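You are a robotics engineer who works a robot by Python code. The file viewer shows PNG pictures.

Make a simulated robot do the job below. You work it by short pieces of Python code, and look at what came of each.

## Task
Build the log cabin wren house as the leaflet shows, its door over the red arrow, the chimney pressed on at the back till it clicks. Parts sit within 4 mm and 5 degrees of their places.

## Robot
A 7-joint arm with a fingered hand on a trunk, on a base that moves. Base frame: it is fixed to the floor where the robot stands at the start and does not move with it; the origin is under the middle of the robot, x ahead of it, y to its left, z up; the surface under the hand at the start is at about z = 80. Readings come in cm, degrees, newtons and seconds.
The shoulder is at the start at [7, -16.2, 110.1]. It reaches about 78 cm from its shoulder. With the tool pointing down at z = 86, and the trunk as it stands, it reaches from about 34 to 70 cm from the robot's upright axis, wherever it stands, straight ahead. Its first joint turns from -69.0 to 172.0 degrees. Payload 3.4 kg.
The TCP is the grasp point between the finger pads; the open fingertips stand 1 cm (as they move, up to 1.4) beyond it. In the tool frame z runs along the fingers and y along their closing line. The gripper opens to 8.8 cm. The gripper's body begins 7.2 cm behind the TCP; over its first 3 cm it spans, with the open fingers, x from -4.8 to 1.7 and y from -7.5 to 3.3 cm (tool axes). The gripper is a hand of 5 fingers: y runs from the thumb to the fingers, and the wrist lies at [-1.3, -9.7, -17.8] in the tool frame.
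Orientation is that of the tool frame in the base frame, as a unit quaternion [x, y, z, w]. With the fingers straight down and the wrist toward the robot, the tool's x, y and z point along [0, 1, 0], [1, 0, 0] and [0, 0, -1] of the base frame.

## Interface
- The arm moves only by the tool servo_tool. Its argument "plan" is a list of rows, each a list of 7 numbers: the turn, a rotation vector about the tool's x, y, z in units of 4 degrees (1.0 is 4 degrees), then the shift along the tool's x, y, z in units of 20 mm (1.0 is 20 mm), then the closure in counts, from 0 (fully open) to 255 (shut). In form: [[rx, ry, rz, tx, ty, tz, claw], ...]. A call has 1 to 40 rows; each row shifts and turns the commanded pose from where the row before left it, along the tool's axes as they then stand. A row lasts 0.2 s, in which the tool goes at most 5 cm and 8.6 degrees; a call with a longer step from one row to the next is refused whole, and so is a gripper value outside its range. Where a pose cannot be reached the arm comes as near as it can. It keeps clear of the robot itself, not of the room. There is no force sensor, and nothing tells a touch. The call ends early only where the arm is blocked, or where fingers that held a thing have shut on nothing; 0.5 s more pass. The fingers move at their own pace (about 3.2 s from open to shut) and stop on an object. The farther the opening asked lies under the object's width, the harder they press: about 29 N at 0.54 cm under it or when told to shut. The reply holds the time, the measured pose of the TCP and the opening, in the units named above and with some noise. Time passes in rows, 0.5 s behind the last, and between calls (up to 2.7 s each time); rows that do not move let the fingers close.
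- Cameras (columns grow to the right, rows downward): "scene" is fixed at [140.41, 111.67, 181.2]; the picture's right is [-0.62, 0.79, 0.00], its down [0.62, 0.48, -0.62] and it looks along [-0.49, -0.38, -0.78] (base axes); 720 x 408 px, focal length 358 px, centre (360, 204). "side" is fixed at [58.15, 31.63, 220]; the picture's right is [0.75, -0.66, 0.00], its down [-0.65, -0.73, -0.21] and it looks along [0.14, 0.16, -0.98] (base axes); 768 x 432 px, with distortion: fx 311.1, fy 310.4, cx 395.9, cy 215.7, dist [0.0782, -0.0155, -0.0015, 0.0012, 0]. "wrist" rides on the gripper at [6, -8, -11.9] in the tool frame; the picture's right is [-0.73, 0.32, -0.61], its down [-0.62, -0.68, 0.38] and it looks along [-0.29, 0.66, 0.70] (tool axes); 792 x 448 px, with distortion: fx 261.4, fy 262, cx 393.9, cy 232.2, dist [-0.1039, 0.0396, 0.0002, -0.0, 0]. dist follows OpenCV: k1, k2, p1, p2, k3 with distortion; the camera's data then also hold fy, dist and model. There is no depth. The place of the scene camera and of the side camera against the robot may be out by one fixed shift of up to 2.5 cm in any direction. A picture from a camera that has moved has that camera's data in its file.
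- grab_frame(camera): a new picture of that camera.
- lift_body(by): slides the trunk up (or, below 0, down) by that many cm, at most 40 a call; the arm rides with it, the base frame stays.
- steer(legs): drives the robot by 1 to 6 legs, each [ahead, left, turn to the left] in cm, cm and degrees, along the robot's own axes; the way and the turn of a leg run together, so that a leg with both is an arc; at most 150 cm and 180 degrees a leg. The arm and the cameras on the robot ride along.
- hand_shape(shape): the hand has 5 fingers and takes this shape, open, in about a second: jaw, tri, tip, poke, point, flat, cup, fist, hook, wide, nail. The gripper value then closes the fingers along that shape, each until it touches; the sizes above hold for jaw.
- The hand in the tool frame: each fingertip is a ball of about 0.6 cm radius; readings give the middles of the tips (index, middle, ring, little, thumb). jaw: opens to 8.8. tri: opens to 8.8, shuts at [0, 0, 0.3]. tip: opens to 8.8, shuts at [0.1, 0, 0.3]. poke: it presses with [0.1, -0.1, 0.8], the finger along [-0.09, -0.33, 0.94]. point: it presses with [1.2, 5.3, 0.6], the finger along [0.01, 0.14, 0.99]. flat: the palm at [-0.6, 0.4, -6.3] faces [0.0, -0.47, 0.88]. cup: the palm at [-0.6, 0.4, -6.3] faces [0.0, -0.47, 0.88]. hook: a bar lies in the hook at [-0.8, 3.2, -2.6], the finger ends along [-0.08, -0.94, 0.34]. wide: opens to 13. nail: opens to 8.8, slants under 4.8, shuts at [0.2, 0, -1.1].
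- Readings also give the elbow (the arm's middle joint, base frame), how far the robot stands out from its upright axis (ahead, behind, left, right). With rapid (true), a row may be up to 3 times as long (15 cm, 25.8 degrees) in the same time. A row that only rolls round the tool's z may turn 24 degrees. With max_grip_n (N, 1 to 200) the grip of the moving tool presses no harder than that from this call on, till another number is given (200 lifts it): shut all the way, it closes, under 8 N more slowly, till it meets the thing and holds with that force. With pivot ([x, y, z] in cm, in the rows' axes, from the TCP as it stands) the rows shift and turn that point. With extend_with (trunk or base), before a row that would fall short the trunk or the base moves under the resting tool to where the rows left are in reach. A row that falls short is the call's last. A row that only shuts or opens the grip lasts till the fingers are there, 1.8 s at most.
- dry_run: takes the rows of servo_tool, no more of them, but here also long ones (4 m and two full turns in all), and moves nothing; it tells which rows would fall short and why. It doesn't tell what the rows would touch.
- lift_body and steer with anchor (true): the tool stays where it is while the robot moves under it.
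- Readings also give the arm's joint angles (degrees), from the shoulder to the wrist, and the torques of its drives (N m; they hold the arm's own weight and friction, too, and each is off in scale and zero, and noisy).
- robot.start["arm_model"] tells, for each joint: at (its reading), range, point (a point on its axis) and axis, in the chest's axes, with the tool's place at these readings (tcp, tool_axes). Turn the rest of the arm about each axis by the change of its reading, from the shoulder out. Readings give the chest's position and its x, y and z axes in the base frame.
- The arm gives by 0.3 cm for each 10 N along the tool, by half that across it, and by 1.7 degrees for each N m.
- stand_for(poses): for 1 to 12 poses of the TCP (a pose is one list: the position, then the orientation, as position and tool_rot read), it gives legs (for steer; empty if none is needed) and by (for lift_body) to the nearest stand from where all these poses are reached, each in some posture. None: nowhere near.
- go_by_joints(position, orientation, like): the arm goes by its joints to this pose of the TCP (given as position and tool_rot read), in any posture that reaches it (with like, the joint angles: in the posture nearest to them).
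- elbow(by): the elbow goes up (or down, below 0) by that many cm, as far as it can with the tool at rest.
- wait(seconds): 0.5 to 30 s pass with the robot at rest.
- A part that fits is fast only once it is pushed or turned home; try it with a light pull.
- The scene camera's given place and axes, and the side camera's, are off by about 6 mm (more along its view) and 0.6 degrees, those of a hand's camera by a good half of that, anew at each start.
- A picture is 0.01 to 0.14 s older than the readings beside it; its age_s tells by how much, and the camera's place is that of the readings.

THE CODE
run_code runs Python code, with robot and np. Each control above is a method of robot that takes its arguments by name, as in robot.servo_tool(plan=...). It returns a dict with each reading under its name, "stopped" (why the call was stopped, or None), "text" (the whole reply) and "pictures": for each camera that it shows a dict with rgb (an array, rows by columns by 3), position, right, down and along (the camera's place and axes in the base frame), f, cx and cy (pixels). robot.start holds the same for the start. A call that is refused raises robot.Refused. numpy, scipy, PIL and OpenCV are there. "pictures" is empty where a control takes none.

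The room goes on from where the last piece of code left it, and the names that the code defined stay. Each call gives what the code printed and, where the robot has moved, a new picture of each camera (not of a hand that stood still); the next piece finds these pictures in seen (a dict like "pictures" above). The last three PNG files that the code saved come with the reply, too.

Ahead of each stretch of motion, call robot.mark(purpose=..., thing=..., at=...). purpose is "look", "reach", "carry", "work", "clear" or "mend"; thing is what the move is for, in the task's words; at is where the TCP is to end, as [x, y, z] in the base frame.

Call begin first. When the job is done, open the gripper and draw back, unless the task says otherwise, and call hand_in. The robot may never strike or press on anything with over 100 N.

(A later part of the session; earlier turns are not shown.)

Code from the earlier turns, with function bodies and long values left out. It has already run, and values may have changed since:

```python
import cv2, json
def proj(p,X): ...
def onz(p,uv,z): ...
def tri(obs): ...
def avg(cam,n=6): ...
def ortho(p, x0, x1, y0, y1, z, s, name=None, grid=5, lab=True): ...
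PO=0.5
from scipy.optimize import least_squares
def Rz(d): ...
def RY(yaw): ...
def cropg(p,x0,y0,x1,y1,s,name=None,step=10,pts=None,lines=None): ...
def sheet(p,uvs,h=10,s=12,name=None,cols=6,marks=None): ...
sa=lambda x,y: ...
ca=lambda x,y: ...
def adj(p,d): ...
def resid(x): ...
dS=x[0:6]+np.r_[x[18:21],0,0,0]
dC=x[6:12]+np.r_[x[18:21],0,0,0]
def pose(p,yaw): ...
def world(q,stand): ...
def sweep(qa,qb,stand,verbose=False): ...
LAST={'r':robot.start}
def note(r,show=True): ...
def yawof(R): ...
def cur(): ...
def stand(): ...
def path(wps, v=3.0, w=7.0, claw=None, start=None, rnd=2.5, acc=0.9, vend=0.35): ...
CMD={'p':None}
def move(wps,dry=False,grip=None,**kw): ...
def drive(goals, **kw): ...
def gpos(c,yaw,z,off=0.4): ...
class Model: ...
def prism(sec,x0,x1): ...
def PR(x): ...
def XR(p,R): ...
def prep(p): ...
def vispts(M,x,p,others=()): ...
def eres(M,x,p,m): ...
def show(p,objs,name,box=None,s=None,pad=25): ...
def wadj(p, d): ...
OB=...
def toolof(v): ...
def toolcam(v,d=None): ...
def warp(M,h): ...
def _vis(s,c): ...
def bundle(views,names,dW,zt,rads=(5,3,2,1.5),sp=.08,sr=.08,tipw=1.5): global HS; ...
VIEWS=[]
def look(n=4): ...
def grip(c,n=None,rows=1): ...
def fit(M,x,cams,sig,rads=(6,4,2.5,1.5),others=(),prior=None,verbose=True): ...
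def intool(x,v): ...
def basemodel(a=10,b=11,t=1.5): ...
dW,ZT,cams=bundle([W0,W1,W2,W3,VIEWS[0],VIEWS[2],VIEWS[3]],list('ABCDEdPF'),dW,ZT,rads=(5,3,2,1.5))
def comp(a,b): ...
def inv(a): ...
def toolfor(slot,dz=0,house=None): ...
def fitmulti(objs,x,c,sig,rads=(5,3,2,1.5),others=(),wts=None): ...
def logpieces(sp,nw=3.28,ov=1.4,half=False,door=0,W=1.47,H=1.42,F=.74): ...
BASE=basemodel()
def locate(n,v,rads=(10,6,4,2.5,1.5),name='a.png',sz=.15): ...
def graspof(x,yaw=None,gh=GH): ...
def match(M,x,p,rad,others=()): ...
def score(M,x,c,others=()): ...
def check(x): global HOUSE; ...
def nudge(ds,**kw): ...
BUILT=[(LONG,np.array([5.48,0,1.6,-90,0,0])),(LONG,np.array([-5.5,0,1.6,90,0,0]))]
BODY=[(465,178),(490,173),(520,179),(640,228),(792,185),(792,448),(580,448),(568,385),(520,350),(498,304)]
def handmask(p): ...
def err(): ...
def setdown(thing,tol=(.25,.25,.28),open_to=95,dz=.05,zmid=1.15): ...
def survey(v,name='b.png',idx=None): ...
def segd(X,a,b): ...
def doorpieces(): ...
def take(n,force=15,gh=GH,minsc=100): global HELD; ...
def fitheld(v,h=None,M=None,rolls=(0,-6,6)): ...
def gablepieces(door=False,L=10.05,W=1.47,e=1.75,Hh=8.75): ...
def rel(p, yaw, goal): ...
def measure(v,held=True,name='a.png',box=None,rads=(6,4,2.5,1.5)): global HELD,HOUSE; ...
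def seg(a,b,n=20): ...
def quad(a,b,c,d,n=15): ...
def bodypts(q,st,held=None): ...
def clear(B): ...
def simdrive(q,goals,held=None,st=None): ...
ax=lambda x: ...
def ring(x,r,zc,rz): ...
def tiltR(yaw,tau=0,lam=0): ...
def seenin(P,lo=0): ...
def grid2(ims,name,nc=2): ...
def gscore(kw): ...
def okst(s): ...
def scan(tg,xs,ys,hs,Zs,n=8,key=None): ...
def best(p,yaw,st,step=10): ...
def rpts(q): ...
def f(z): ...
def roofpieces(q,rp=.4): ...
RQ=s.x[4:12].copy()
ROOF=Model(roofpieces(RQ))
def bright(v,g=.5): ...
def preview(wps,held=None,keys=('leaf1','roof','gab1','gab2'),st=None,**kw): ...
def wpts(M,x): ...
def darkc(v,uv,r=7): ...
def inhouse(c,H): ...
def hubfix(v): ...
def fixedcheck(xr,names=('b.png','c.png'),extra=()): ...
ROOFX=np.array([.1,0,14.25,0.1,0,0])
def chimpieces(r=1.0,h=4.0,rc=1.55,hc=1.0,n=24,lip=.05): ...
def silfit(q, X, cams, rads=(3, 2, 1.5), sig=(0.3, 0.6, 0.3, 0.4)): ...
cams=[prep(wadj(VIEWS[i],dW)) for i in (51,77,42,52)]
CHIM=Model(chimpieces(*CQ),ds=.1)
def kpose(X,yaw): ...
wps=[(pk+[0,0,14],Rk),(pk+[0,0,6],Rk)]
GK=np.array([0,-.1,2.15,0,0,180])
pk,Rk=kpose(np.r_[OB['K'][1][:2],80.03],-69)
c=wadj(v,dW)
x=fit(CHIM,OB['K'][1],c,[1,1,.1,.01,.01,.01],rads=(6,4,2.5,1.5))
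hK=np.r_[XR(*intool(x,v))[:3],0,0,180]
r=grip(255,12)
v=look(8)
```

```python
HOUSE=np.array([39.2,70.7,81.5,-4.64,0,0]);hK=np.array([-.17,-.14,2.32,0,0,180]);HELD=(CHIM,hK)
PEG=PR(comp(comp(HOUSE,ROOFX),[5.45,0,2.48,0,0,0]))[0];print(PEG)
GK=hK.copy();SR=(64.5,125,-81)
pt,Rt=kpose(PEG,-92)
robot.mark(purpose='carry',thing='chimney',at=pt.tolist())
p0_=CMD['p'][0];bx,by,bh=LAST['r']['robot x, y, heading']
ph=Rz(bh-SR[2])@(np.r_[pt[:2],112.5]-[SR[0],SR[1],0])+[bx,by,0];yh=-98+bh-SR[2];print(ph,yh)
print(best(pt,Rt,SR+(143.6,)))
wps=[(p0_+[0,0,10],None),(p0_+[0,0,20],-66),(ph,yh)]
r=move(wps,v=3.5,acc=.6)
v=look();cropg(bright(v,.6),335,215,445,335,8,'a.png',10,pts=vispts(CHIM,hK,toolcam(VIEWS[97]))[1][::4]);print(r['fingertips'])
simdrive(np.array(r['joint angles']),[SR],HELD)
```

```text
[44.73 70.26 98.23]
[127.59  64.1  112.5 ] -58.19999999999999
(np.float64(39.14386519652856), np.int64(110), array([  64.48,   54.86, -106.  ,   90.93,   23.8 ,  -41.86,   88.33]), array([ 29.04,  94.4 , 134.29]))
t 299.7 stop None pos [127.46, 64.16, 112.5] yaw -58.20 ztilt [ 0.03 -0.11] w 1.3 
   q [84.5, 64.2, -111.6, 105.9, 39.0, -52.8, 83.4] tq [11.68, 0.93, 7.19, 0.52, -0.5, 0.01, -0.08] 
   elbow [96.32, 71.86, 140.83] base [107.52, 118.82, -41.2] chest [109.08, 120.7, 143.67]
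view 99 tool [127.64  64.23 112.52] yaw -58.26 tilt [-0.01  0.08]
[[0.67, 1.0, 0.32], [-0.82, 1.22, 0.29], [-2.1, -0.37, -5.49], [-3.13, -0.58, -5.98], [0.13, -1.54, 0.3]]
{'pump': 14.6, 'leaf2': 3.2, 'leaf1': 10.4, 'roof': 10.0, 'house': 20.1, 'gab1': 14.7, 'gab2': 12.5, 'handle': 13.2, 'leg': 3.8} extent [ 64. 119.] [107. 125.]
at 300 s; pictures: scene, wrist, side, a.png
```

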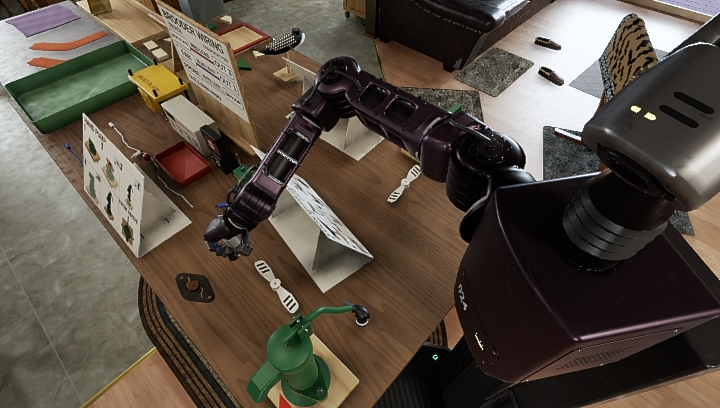

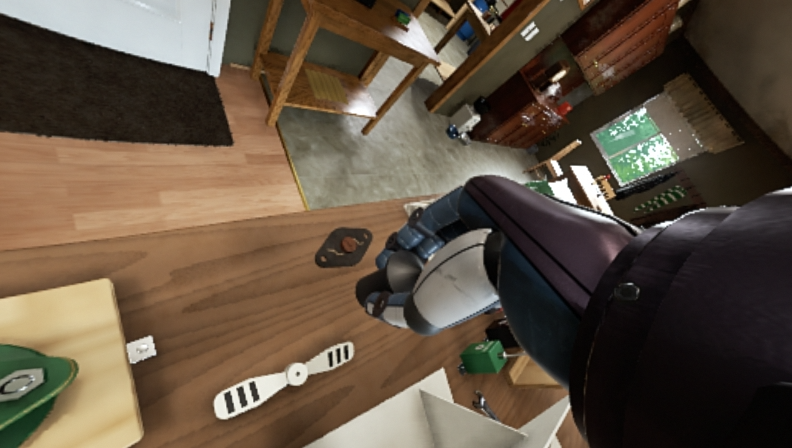

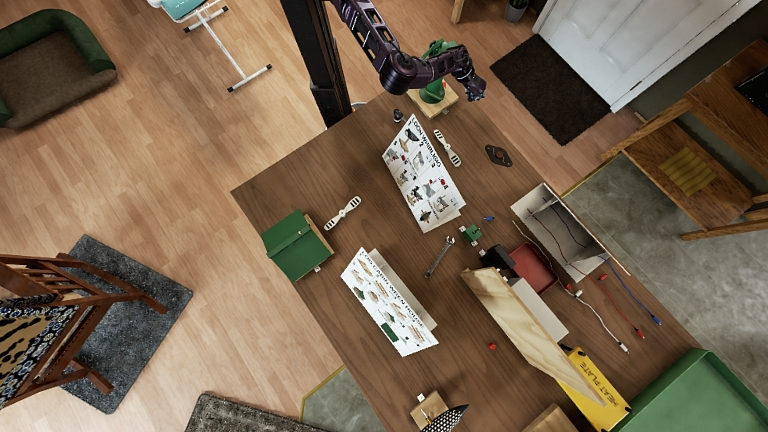

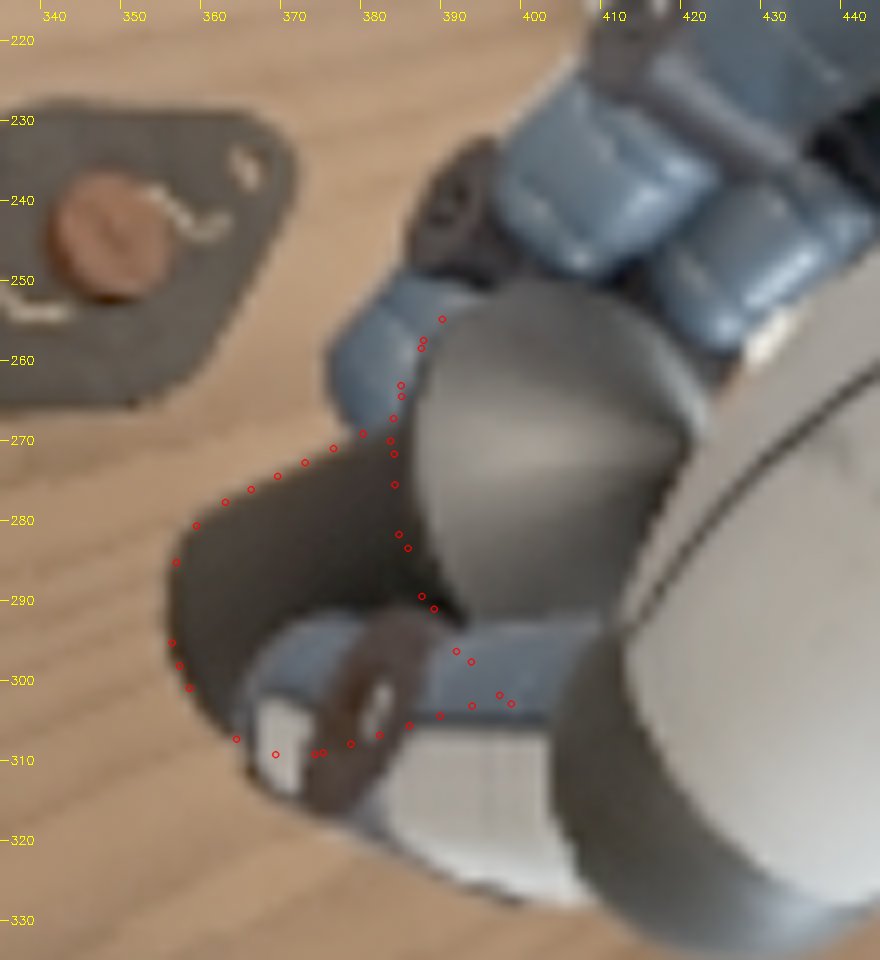

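```python
def drive(goals,**kw):
    x,y,h=LAST['r']['robot x, y, heading'];legs=[]
    for X,Y,H in goals:
        d=Rz(-h)[:2,:2]@[X-x,Y-y];t=(H-h+180)%360-180;a=np.radians(t)
        if abs(a)>1e-4:
            V=np.array([[np.sin(a),-(1-np.cos(a))],[1-np.cos(a),np.sin(a)]])/a;d=np.linalg.solve(V,d)
        legs.append([round(float(d[0]),1),round(float(d[1]),1),round(float(t),1)]);x,y,h=X,Y,H
    print('legs',legs);CMD['p']=None
    return note(robot.steer(legs=legs,**kw))
r=drive([SR]);print(r['chest axes'][2])
v=look(8);c=wadj(v,dW)
xr=fit(ROOF,comp(HOUSE,ROOFX),c,[.5,.5,.3,1,.3,.3],rads=(8,4,2.5,1.5),others=[(CHIM,comp(XR(*toolof(v)),hK))])
H=fitmulti([(BASE,np.zeros(6))]+BUILT,HOUSE,c,[.5,.5,.3,.12,.1,.1],others=[(ROOF,xr)],rads=(6,4,2.5,1.5));print('roof in house',comp(inv(H),xr))
show(c,[(ROOF,xr)]+[(M,comp(H,o)) for M,o in [(BASE,np.zeros(6))]+BUILT],'a.png')
```

```text
legs [[-26.7, -35.4, -39.8]]
t 303.1 stop None pos [43.92, 70.44, 112.38] yaw -98.26 ztilt [0.01 0.11] w 1.35 
   q [84.9, 59.1, -111.0, 106.0, 39.3, -57.9, 85.8] tq [11.89, 0.6, 7.44, 1.31, -0.73, -0.01, -0.07] 
   elbow [26.99, 94.27, 140.77] base [63.87, 125.14, -81.6] chest [62.47, 126.13, 143.69]
[-0.0123, 0.0063, 0.9999]
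view 100 tool [ 44.03  70.5  112.32] yaw -98.25 tilt [0.06 0.29]
fit [39.41 70.85 96.03 -4.2   0.39  0.01] sd [0.01 0.01 0.03 0.07 0.14 0.09] n [633] rms 0.24
house [39.21 70.79 81.39 -4.64  0.02  0.  ] sd [0.01 0.05 0.2  0.08 0.1  0.1 ] n [246, 0, 0, 0, 0, 0, 0, 0, 0, 0, 0] rms 0.16
roof in house [ 0.19  0.07 14.64  0.44  0.37  0.01]
at 303 s; pictures: scene, wrist, side, a.png
```

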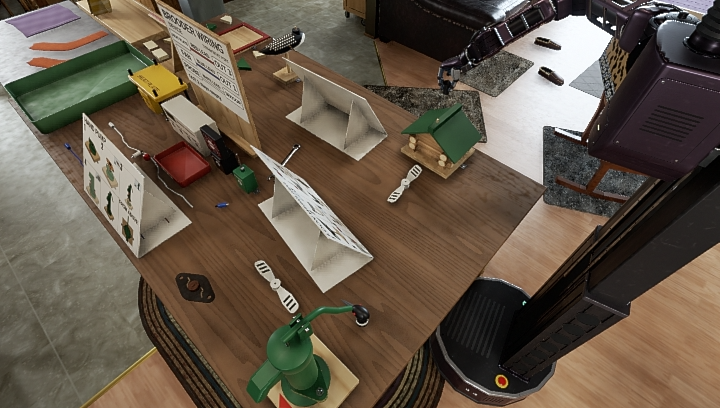

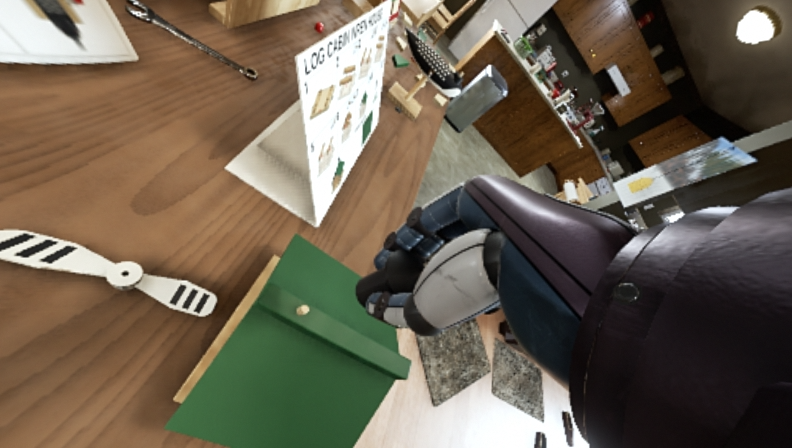

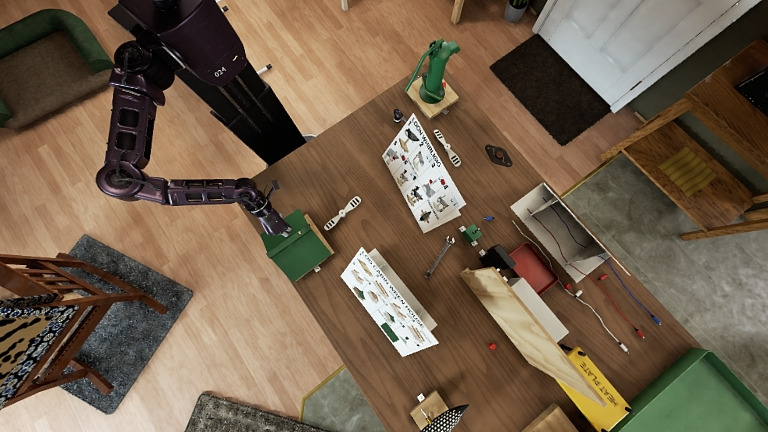

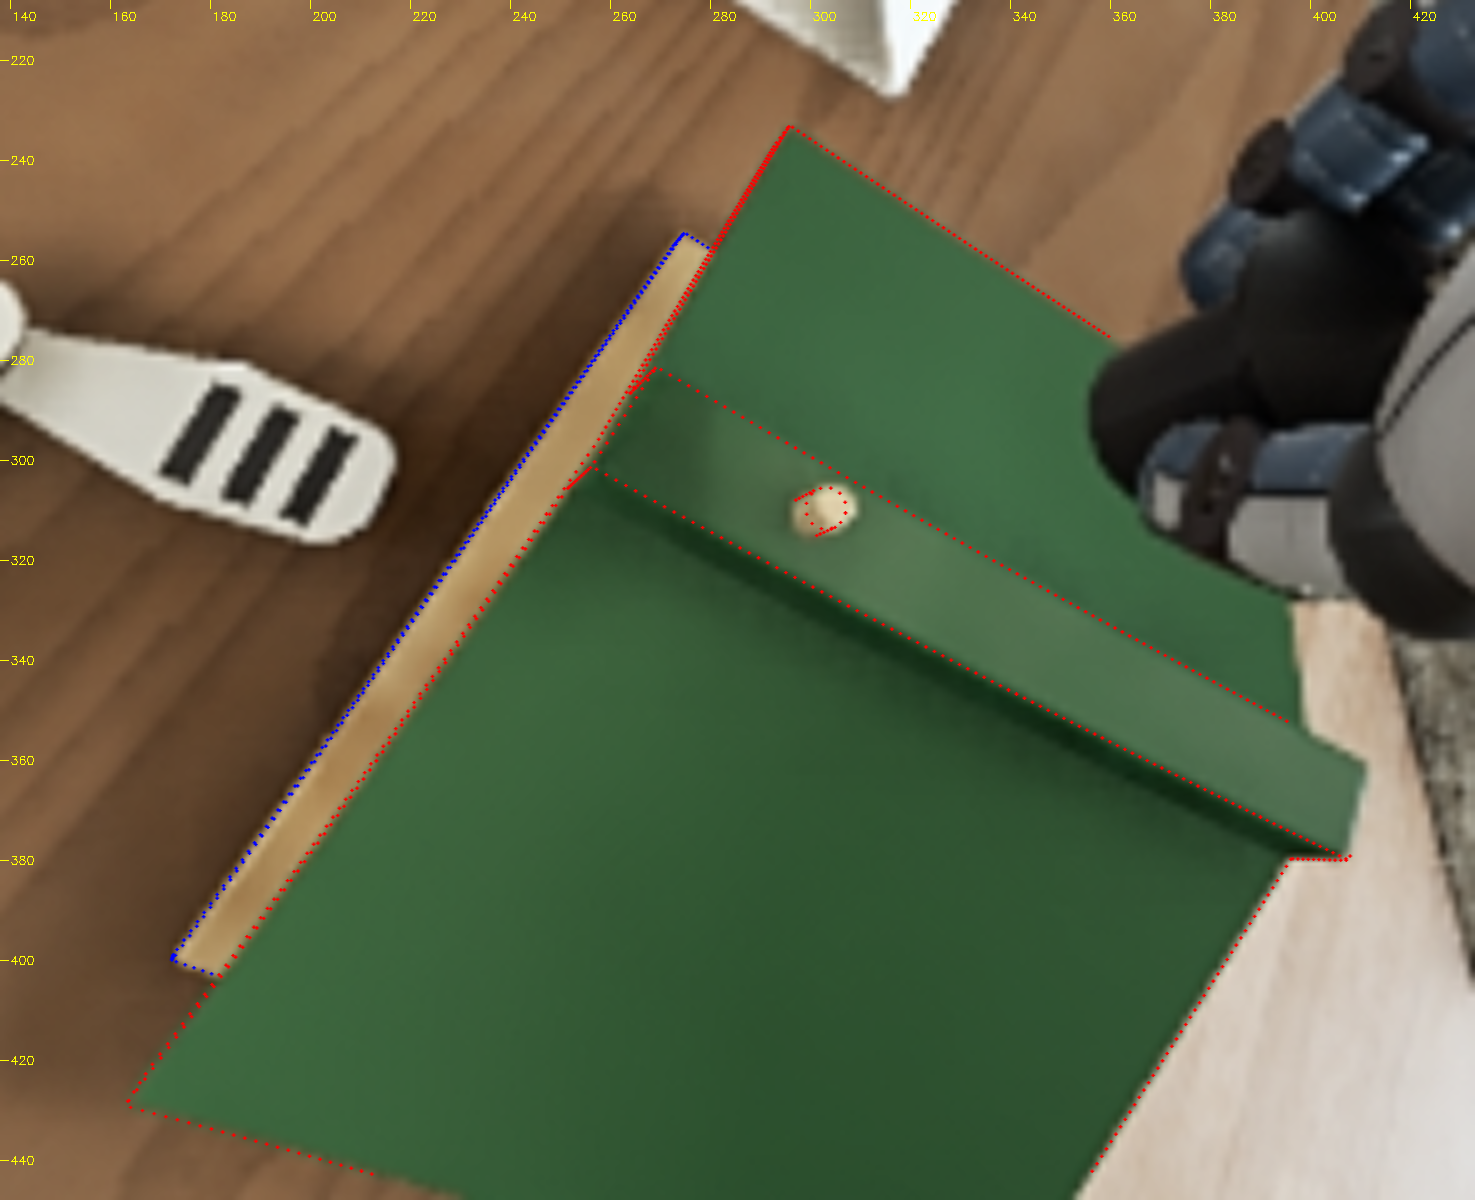

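```python
def pegpieces(r=.48,h=1.2,ch=.12,n=24):
    a=np.arange(n)*2*np.pi/n;C=lambda r,z:np.c_[r*np.cos(a),r*np.sin(a),np.full(n,z)]
    return np.vstack([C(r,0),C(r,h-ch),C(r-ch,h)])
DIRS=np.c_[np.cos(np.arange(32)*np.pi/16),np.sin(np.arange(32)*np.pi/16)]
def pegsupport(c,uv,w=24):
    x0,y0=max(0,int(uv[0])-w),max(0,int(uv[1])-w);g=cv2.resize(c['rgb'][y0:y0+2*w,x0:x0+2*w,0].astype(np.float32),None,fx=8,fy=8,interpolation=cv2.INTER_CUBIC)
    cx,cy=int((uv[0]-x0)*8),int((uv[1]-y0)*8);hi=np.percentile(g[cy-24:cy+24,cx-24:cx+24],30);lo=np.percentile(g,35)
    n,l=cv2.connectedComponents((g>(hi+lo)/2).astype(np.uint8));Y,X=np.nonzero(l==l[cy,cx])
    Q=np.c_[(X+.5)/8-.5+x0+PO,(Y+.5)/8-.5+y0+PO];return (Q@DIRS.T).max(0)
PV={}
for i in (87,88,90,91,93,94,100):
    v=VIEWS[i];c=wadj(v,dW)
    x0={87:OB['R'][1],88:OB['R'][1],90:comp(XR(*toolof(v)),[-.21,-.32,1.25,10.54,0,180.3]),91:comp(XR(*toolof(v)),[-.13,-.39,1.29,8.34,0,179.4])}.get(i,np.array([39.3,70.8,95.9,-4.4,0,0]))
    x=fit(ROOF,x0,c,[.5,.5,.3,1,.3,.3],rads=(6,4,2.5,1.5));cr=inhouse(c,x);PV[i]=(cr,pegsupport(c,proj(cr,[5.42,0,3.05])[0]))
def f(z):
    return np.concatenate([(proj(cr,pegpieces(*z[3:6])+z[:3])@DIRS.T).max(0)-s_ for cr,s_ in PV.values()])
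s=least_squares(f,[5.42,0,2.48,.48,1.2,.12],loss='soft_l1',f_scale=.5);PQ=s.x;print(PQ,np.sqrt((s.fun.reshape(-1,32)**2).mean(1)))
for i,(cr,s_) in PV.items():
    print(i,least_squares(lambda z:(proj(cr,pegpieces(*PQ[3:6])+np.r_[z,PQ[2]])@DIRS.T).max(0)-s_,PQ[:2],loss='soft_l1',f_scale=.5).x)
```

```text
fit [ 67.85  91.47  87.68 181.26  -0.01  -0.08] sd [0.01 0.01 0.01 0.06 0.1  0.06] n [418] rms 0.31
fit [ 67.95  91.54  87.66 181.25   0.04   0.05] sd [0.01 0.01 0.01 0.05 0.07 0.07] n [323] rms 0.36
fit [ 67.73  90.02  94.77 171.38  -0.06   0.39] sd [0.01 0.01 0.01 0.06 0.08 0.07] n [320] rms 0.36
fit [39.03 70.89 98.66 -2.39  0.04 -0.68] sd [0.01 0.01 0.01 0.05 0.07 0.06] n [355] rms 0.39
fit [39.24 70.89 95.9  -4.29 -0.06 -0.29] sd [0.01 0.01 0.01 0.05 0.07 0.06] n [342] rms 0.42
fit [39.16 70.94 96.02 -4.29  0.07 -0.13] sd [0.01 0.01 0.02 0.07 0.13 0.07] n [501] rms 0.26
fit [39.41 70.85 96.04 -4.2   0.39  0.01] sd [0.01 0.01 0.03 0.07 0.14 0.09] n [633] rms 0.24
[ 5.42 -0.01  2.62  0.4   1.12 -0.04] [0.48 1.01 1.15 0.96 0.82 0.2  0.82]
87 [5.43 0.04]
88 [5.46 0.06]
90 [5.48 0.06]
91 [ 5.41 -0.08]
93 [ 5.4  -0.07]
94 [ 5.41 -0.01]
100 [ 5.34 -0.07]
at 303 s; pictures: none, as the robot has not moved
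```

```python
RQ2=RQ*1.008;RQ2[1]=RQ[1];RQ2[6]=5.48;RQ2[7]=1.2;ROOF=Model(roofpieces(RQ2,rp=.45))
HM=np.zeros((448,792),np.uint8);cv2.fillPoly(HM,[np.array([(445,334),(425,340),(400,331),(375,322),(358,305),(352,290),(358,277),(373,268),(372,256),(384,236),(405,212),(425,195)]+BODY)],1);HM=cv2.dilate(HM,np.ones((7,7),np.uint8))>0
def kview(v,name='a.png',box=(320,235,430,345)):
    global XRF
    c=prep(wadj(v,dW));c['m']=HM
    XRF=fit(ROOF,XRF,c,[.5,.5,.3,1,.3,.3],rads=(6,4,2.5,1.5))
    peg=PR(comp(XRF,[5.48,0,RQ2[5],0,0,0]))[0];P,Q=toolof(v);base=P+Q@hK[:3];print('peg foot',peg,'chimney base - peg foot',base-peg)
    a=np.arange(40)*np.pi/20;C=lambda r:np.c_[r*np.cos(a),r*np.sin(a),0*a]
    cropg(bright(c,.6),*box,10,name,10,lines=[(proj(c,peg+C(.45)),(255,0,0)),(proj(c,peg+C(.45)+[0,0,1.2]),(255,0,0)),(proj(c,base+C(1.09)),(0,255,255)),(proj(c,peg+C(1.09)),(255,0,255))])
    return peg,base
XRF=xr.copy();peg,base=kview(VIEWS[100],None)
pt,Rt=kpose(peg+[0,0,2.3],-94.6)
r=move([(pt+[0,0,2.5],Rt),(pt,Rt)],v=2,acc=.5,rnd=1.2,vend=.2,grip=29);print(r['fingertips'])
v=look(8);peg,base=kview(v)
```

```text
fit [39.32 70.79 95.8  -4.2   0.48  0.01] sd [0.01 0.01 0.03 0.07 0.14 0.09] n [673] rms 0.25
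peg foot [44.81 70.39 98.25] chimney base - peg foot [-0.93  0.28 11.75]
t 305.9 stop None pos [45.21, 70.22, 103.09] yaw -94.93 ztilt [ 0.22 -0.24] w 1.05 
   q [72.0, 51.6, -111.9, 93.6, 27.3, -47.5, 92.6] tq [13.2, 1.25, 6.78, 1.46, -0.57, -0.12, -0.01] 
   elbow [29.8, 92.63, 136.55] base [63.87, 125.14, -81.6] chest [62.39, 126.15, 143.83]
[[0.84, 0.84, 0.37], [-1.14, 1.07, 0.33], [-2.06, -0.26, -5.5], [-3.13, -0.58, -5.98], [0.32, -1.47, 0.12]]
view 101 tool [ 45.33  70.32 103.14] yaw -94.78 tilt [ 0.17 -0.18]
fit [39.4  70.82 95.93 -4.16  0.54 -0.21] sd [0.01 0.02 0.03 0.08 0.16 0.11] n [516] rms 0.46
peg foot [44.89 70.43 98.37] chimney base - peg foot [0.29 0.04 2.45]
at 306 s; pictures: scene, wrist, side, a.png
```

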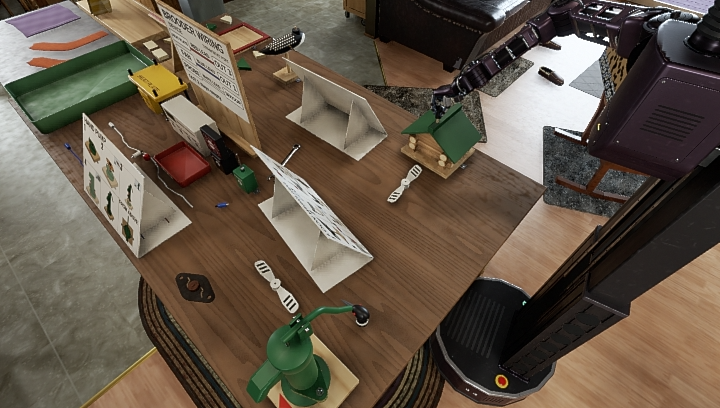

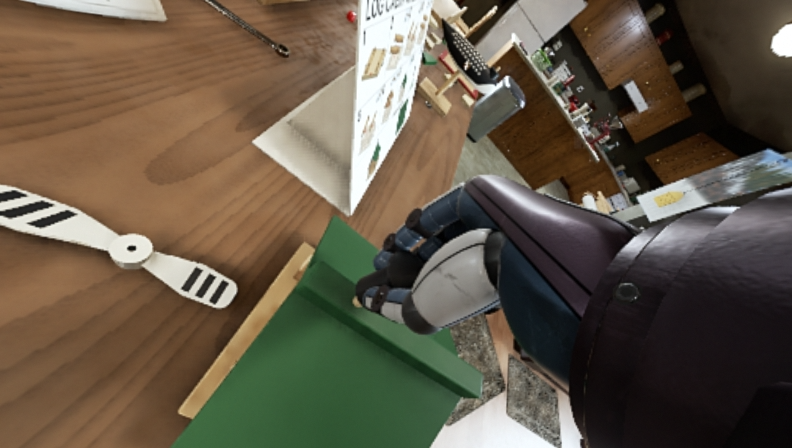

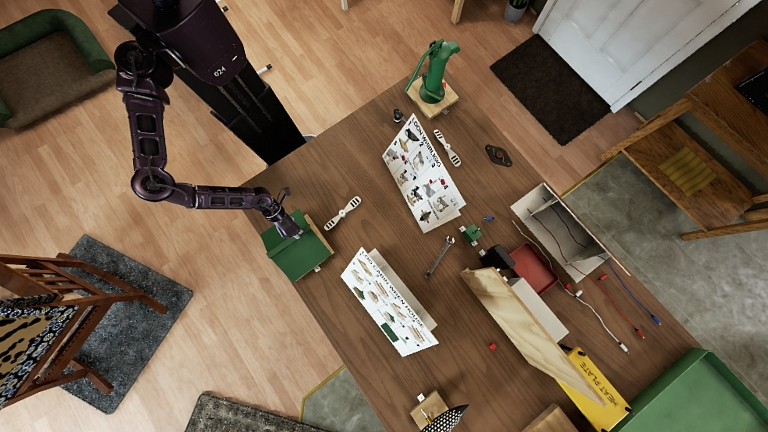

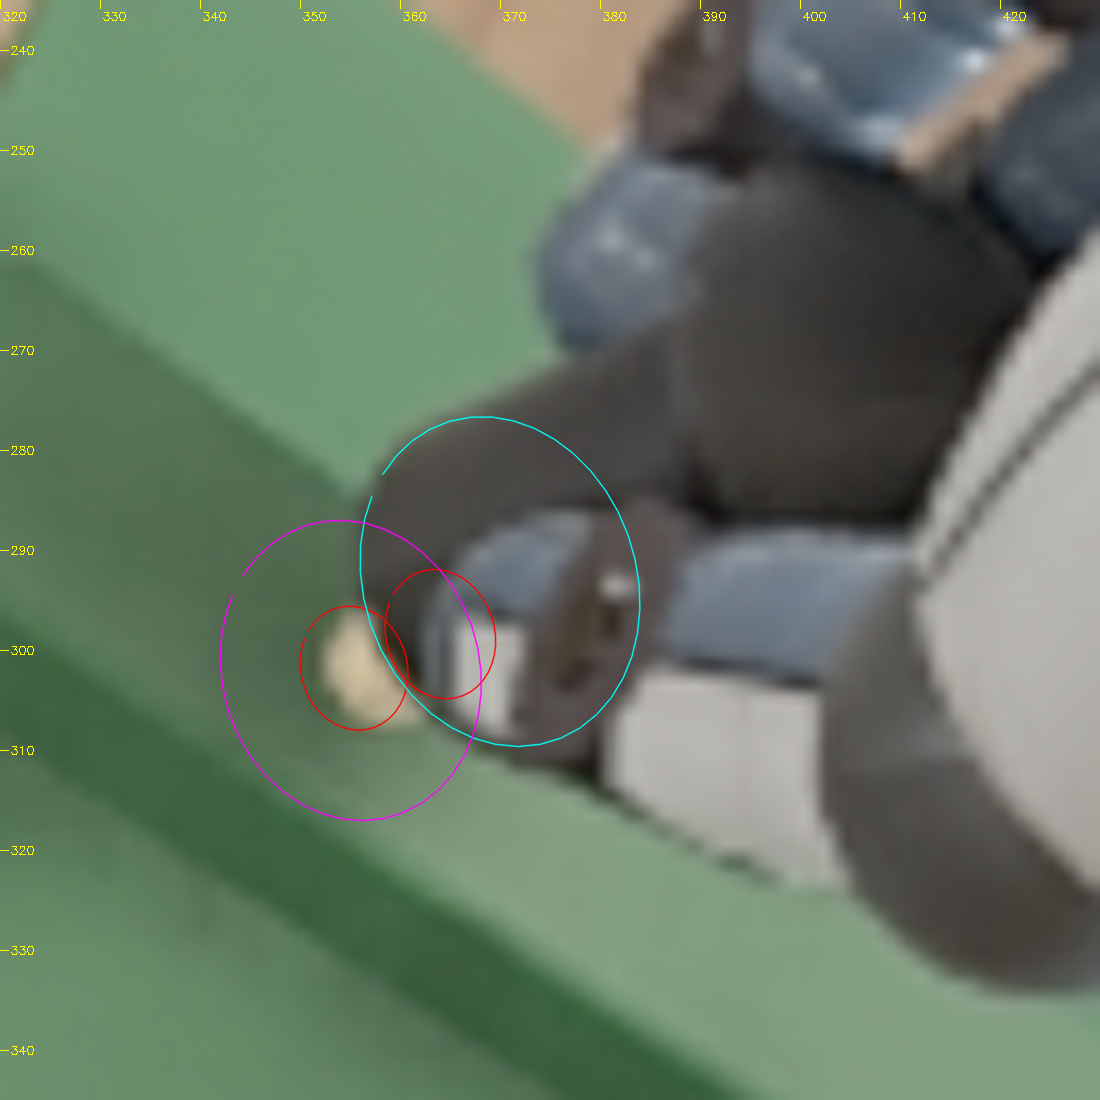

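```python
def kmask(poly):
    m=np.zeros((448,792),np.uint8)
    for p_ in poly: cv2.fillPoly(m,[np.array(p_)],1)
    return m>0
c97=prep(wadj(VIEWS[97],dW));c97['m']=kmask([[(424,273),(412,300),(405,312),(350,318),(350,360),(480,360),(480,240),(430,260)],[(402,248),(420,258),(430,240),(402,235)]])
c96=prep(wadj(VIEWS[96],dW))
def chimpieces(r=1.0,h=4.0,rc=1.55,hc=1.0,n=32,lip=.18):
    a=np.arange(n)*2*np.pi/n;C=lambda r,z:np.c_[r*np.cos(a),r*np.sin(a),np.full(n,z)]
    return [np.vstack([C(r,0),C(r,h+.02)]),np.vstack([C(rc,h),C(rc,h+lip),C(.05,h+hc)])]
CQ,Xs=silfit([1.09,3.65,1.6,1.2],[128.45,66.28,80.03],[c97,c96]+cams[:3],rads=(3,2,1.5,1.5));CHIM=Model(chimpieces(*CQ),ds=.08)
print('in tool at grasp',XR(*intool(np.r_[Xs[0],0,0,0],VIEWS[97])))
KM=kmask([[(360,304),(360,292),(368,284),(384,282),(410,284),(422,264),(470,230),(470,340),(360,340)],[(371,273),(387,268),(393,252),(385,235),(370,250)]])
def kfit(v,name='b.png',sz=.06):
    c=prep(toolcam(v));c['m']=KM
    h=fit(CHIM,hK,c,[.3,.3,sz,.01,2.5,2.5],rads=(3,2,1.5,1.5));print('axis at tips',PR(comp(h,[0,0,h[2]-.3,0,0,0]))[0]);show(bright(c,.55),[(CHIM,h)],name,box=(340,235,440,325));return h
h99=kfit(VIEWS[99],'a.png');h101=kfit(VIEWS[101],'b.png')
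XRF[4:]=0
def kview(v,name='a.png',box=(320,235,430,345),free=False):
    global XRF
    c=prep(wadj(v,dW));c['m']=HM
    XRF=fit(ROOF,np.r_[XRF[:4],0,0],c,[.5,.5,.3,1]+([1,1] if free else [.04,.04]),rads=(6,4,2.5,1.5))
    peg=PR(comp(XRF,[5.48,0,RQ2[5],0,0,0]))[0];P,Q=toolof(v);base=P+Q@hK[:3];print('peg foot',peg,'chimney base - peg foot',base-peg)
    a=np.arange(41)*np.pi/20;C=lambda r:np.c_[r*np.cos(a),r*np.sin(a),0*a]
    cropg(bright(c,.6),*box,10,name,10,lines=[(proj(c,peg+C(.45)),(255,0,0)),(proj(c,peg+C(.45)+[0,0,1.2]),(255,0,0)),(proj(c,base+C(1.09)),(0,255,255)),(proj(c,peg+C(1.09)),(255,0,255))])
    return peg,base
hK=h101;peg,base=kview(VIEWS[101],'c.png')
```

```text
[1.08 3.84 1.58 0.05] [[128.45  66.21  79.99]
 [128.48  66.42  80.  ]
 [128.58  66.21  79.85]
 [128.43  66.41  79.91]
 [128.5   66.4   80.08]]
in tool at grasp [  -0.17   -0.25    2.37   20.76   -0.34 -179.76]
fit [ -0.11  -0.16   2.39  -0.     1.07 180.05] sd [0.02 0.04 0.05 0.01 0.33 0.54] n [89] rms 0.36
axis at tips [-0.15 -0.16  0.3 ]
fit [ -0.12  -0.16   2.37   0.     1.79 181.34] sd [0.02 0.04 0.05 0.01 0.3  0.52] n [97] rms 0.33
axis at tips [-0.18 -0.11  0.3 ]
fit [39.41 70.86 96.   -4.04  0.01 -0.01] sd [0.01 0.01 0.03 0.06 0.04 0.04] n [518] rms 0.47
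peg foot [44.87 70.47 98.49] chimney base - peg foot [0.36 0.01 2.28]
at 306 s; pictures: a.png, b.png, c.png
```

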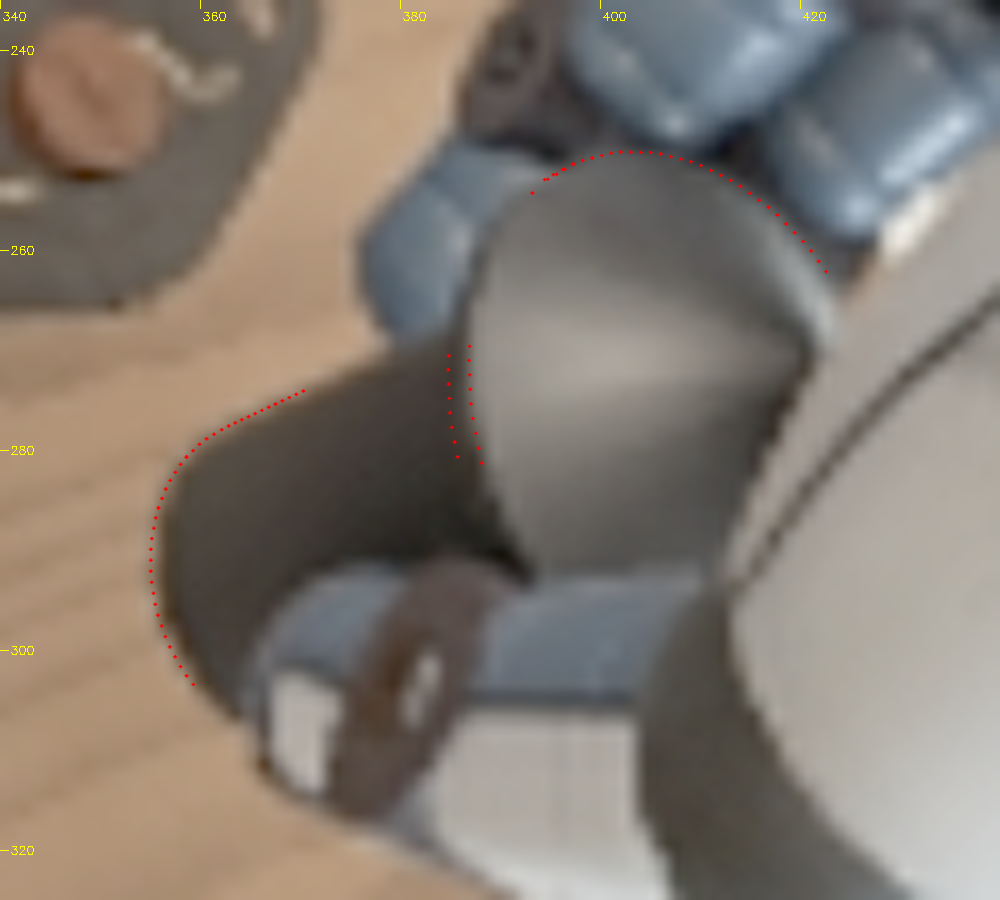

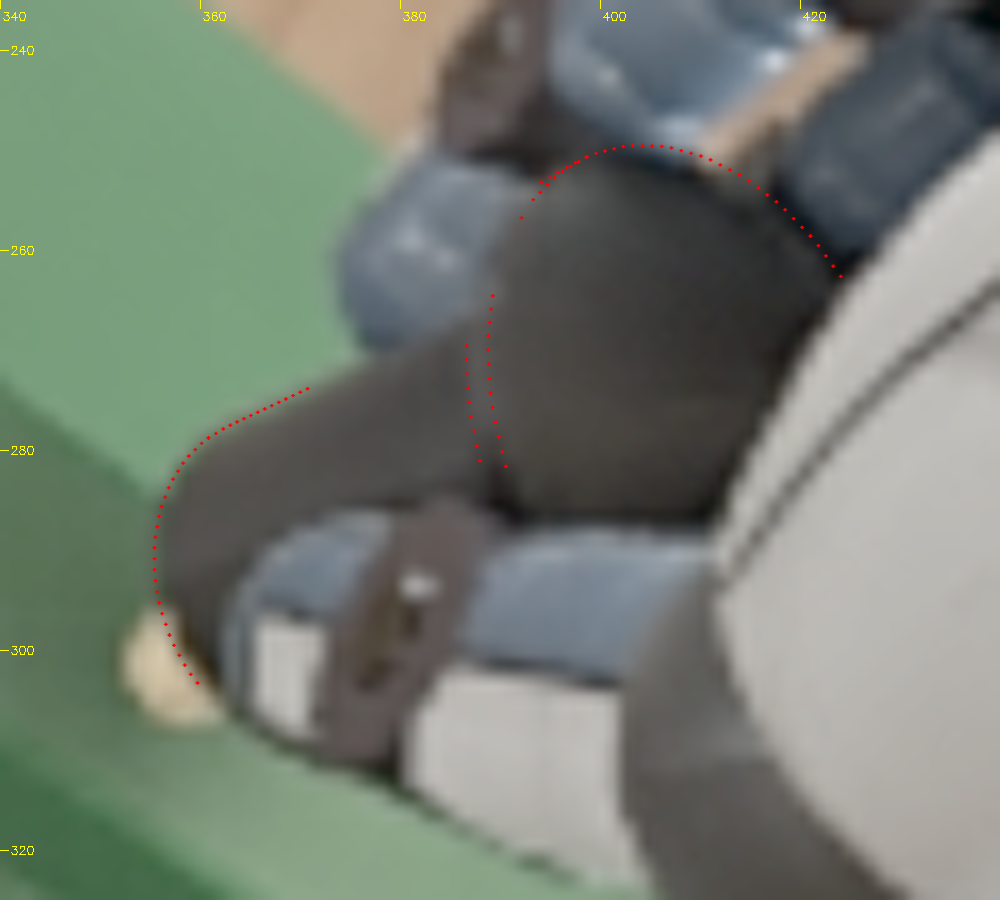

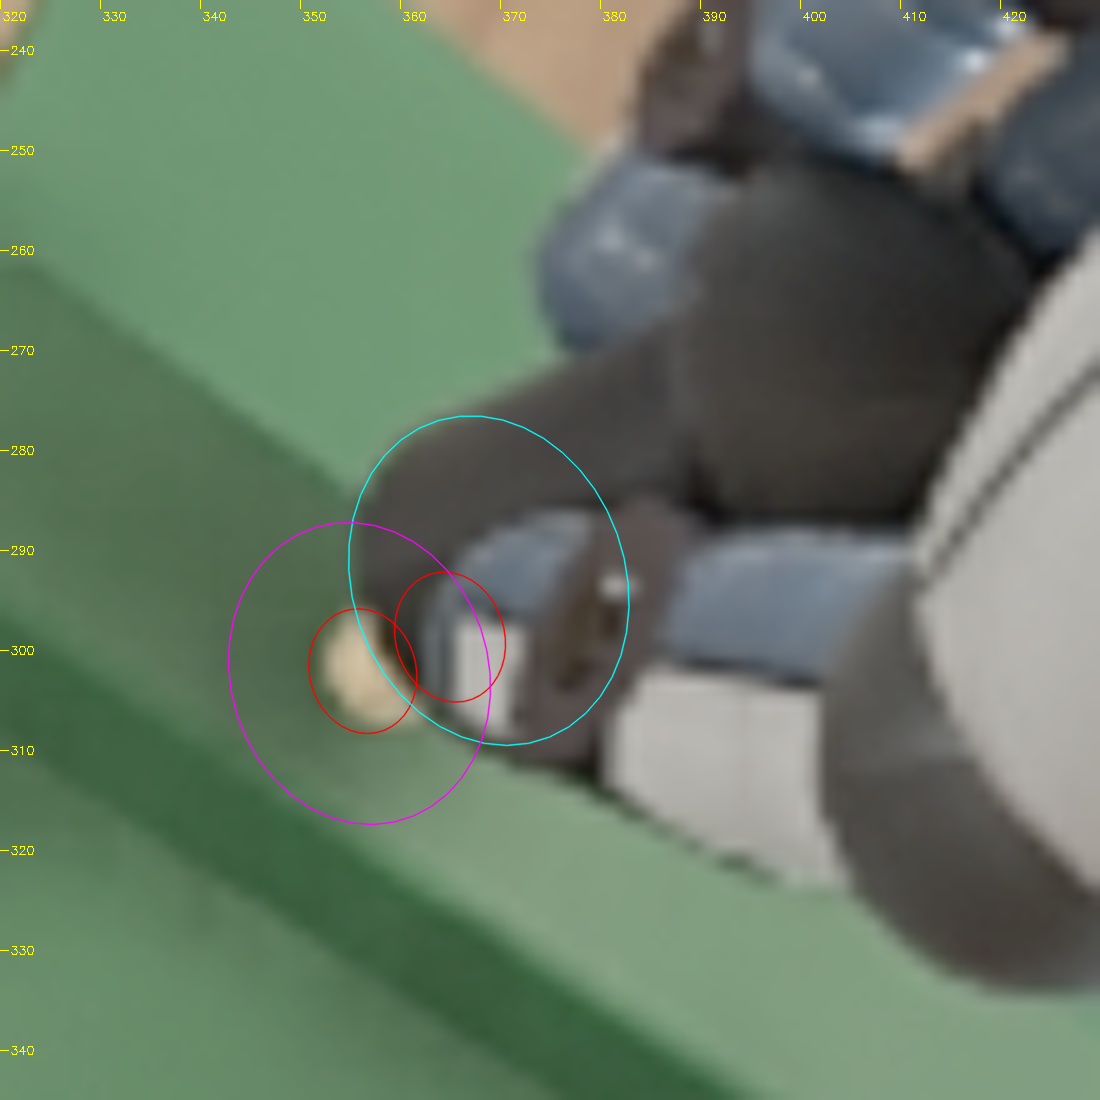

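```python
CHIM=Model(chimpieces(1.08,3.8,1.58,1.1),ds=.08)
hK=np.array([-.16,-.15,2.32,0,1.0,180.5]);peg=np.array([44.81,70.44,98.38])
def ktool(X): return PR(comp(np.r_[X,-4.7,0,0],inv(hK)))
p,R=ktool(peg+[0,0,1.55]);print(p,yawof(R))
r=move([(p+[0,0,.35],R),(p,R)],v=.4,acc=.3,vend=.15,rnd=.15,w=2,grip=22);print(r['fingertips'])
v=look(8);h=kfit(v,'b.png');peg,base=kview(v)
```

```text
[ 45.    70.29 102.25] -94.7
time: 307.2
position: [44.79, 70.14, 102.27]
tool_rot: [0.999, -0.041, -0.008, 0.005]
gripper_width: 0.0
shape: tri
fingertips: [[0.71, 0.31, 0.4], [-0.69, 0.29, 0.4], [-2.17, -0.59, -4.61], [-2.99, -0.7, -5.2], [-0.02, -0.64, 0.32]]
joint angles: [70.8, 51.0, -111.9, 92.3, 25.7, -47.6, 93.0]
joint torques: [12.63, 1.64, 6.52, 1.56, -0.6, 0.0, -0.06]
elbow: [30.0, 92.89, 135.75]
joints allow a turn about the tool's z of: [120.0, -50.0]
trunk travel left (down, up): [-92.3, 1.7]
robot x, y, heading: [63.87, 125.14, -81.6]
stands out: [55.0, 26.3, 26.1, 47.3]
chest position: [62.39, 126.15, 143.83]
chest axes: [[0.1484, -0.9889, 0.0086], [0.9888, 0.1485, 0.0112], [-0.0124, 0.0068, 0.9999]]
stopped in row 3: the held thing left the tool; the commanded pose is now the measured one
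t 307.2 stop stopped in row 3: the held thing left the tool; the commanded pose is now the measured one pos [44.79, 70.14, 102.27] yaw -94.70 ztilt [-0.94 -0.53] w 0.0 
   q [70.8, 51.0, -111.9, 92.3, 25.7, -47.6, 93.0] tq [12.63, 1.64, 6.52, 1.56, -0.6, 0.0, -0.06] 
   elbow [30.0, 92.89, 135.75] base [63.87, 125.14, -81.6] chest [62.39, 126.15, 143.83]
[[0.71, 0.31, 0.4], [-0.69, 0.29, 0.4], [-2.17, -0.59, -4.61], [-2.99, -0.7, -5.2], [-0.02, -0.64, 0.32]]
view 102 tool [ 44.87  70.28 102.2 ] yaw -94.82 tilt [-0.97 -0.57]
fit [ -0.07  -0.34   2.34   0.     1.49 182.8 ] sd [0.05 0.05 0.06 0.01 0.85 1.03] n [55] rms 0.38
axis at tips [-0.12 -0.24  0.3 ]
fit [39.31 70.86 95.86 -4.18  0.01 -0.02] sd [0.01 0.01 0.03 0.06 0.04 0.04] n [499] rms 0.48
peg foot [44.77 70.46 98.36] chimney base - peg foot [-0.09 -0.05  1.52]
at 309 s; pictures: scene, wrist, side, b.png, a.png
```

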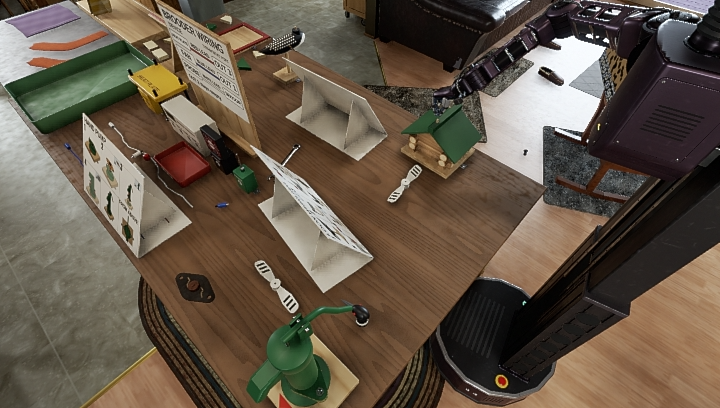

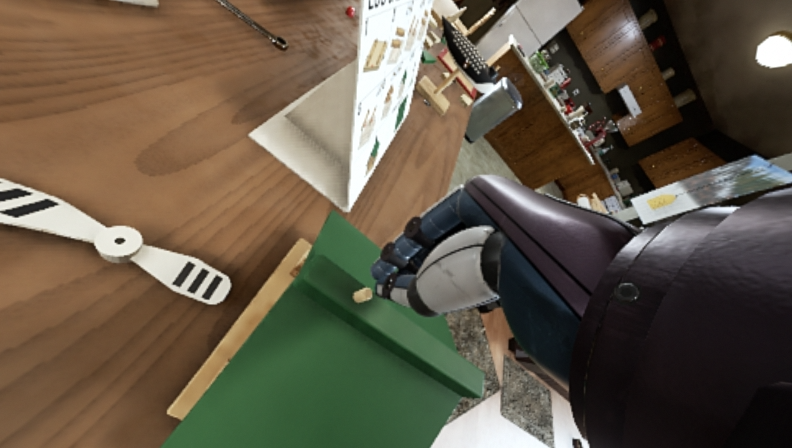

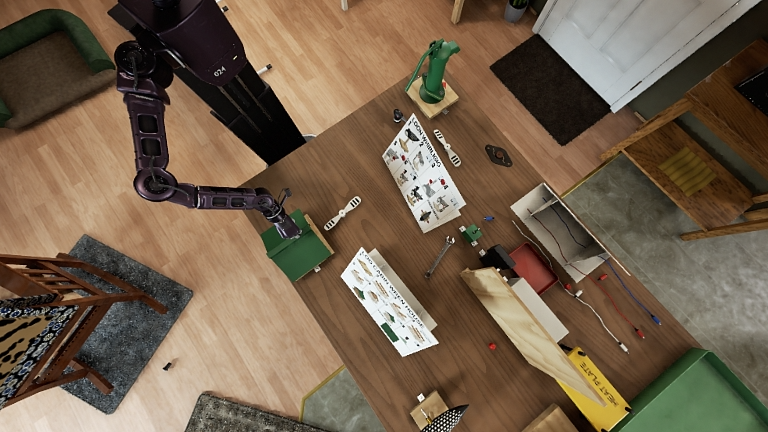

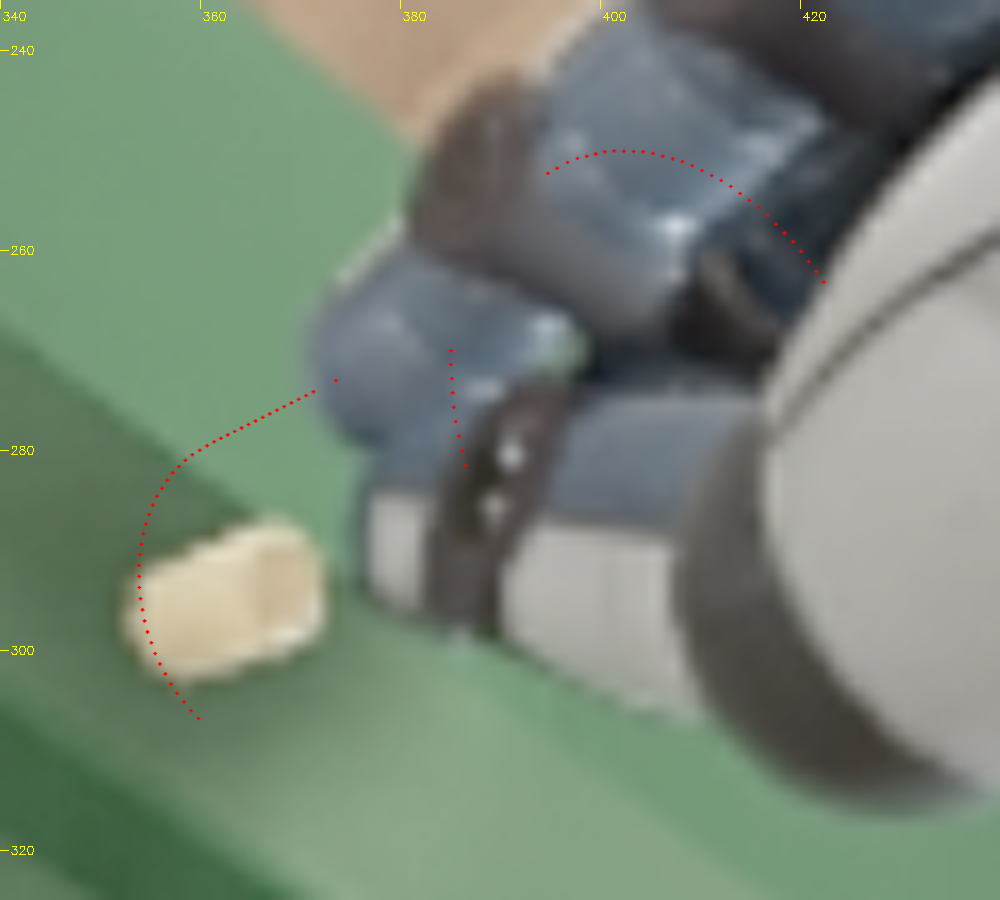

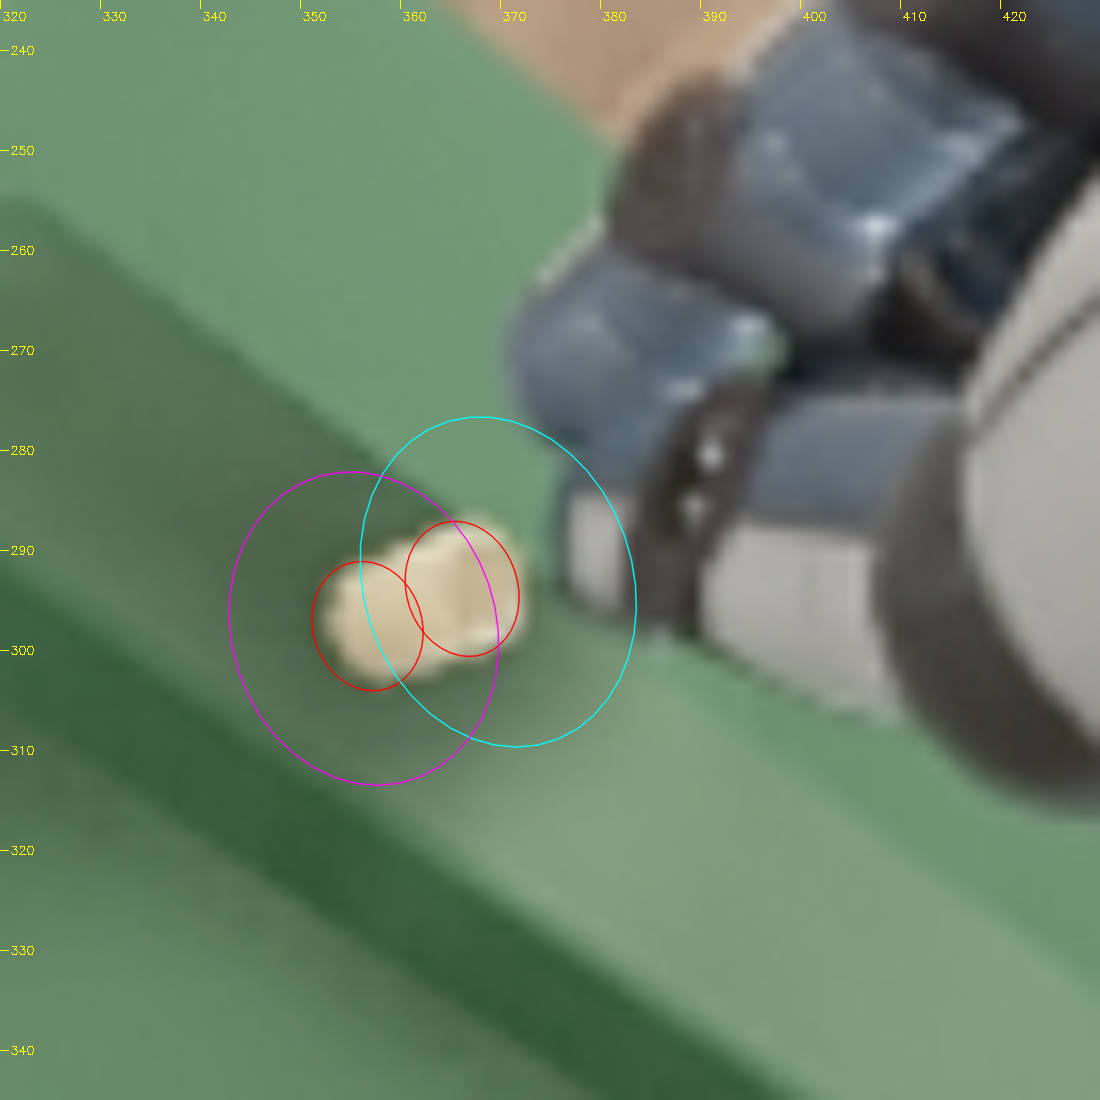

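```python
Sn=adj(avg('side',12),dS);Cn=adj(avg('scene',12),dC)
cropg(Sn,147,346,187,386,24,'a.png',5);cropg(Cn,506,132,546,172,24,'b.png',5)
print(tri([(Sn,(167,366)),(Cn,(526,152))]),onz(Sn,(167,366),1.3),onz(Cn,(526,152),1.3))
print(XRF)
ortho(Sn,-130,60,-10,180,0,6,'c.png',grid=10)
```

```text
(array([-77.6 ,  88.44,   3.56]), array([0.44, 0.44])) [[-78.69  88.66   1.3 ]] [[-80.89  88.44   1.3 ]]
[39.31 70.86 95.86 -4.18  0.01 -0.02]
at 310 s; pictures: a.png, b.png, c.png
```

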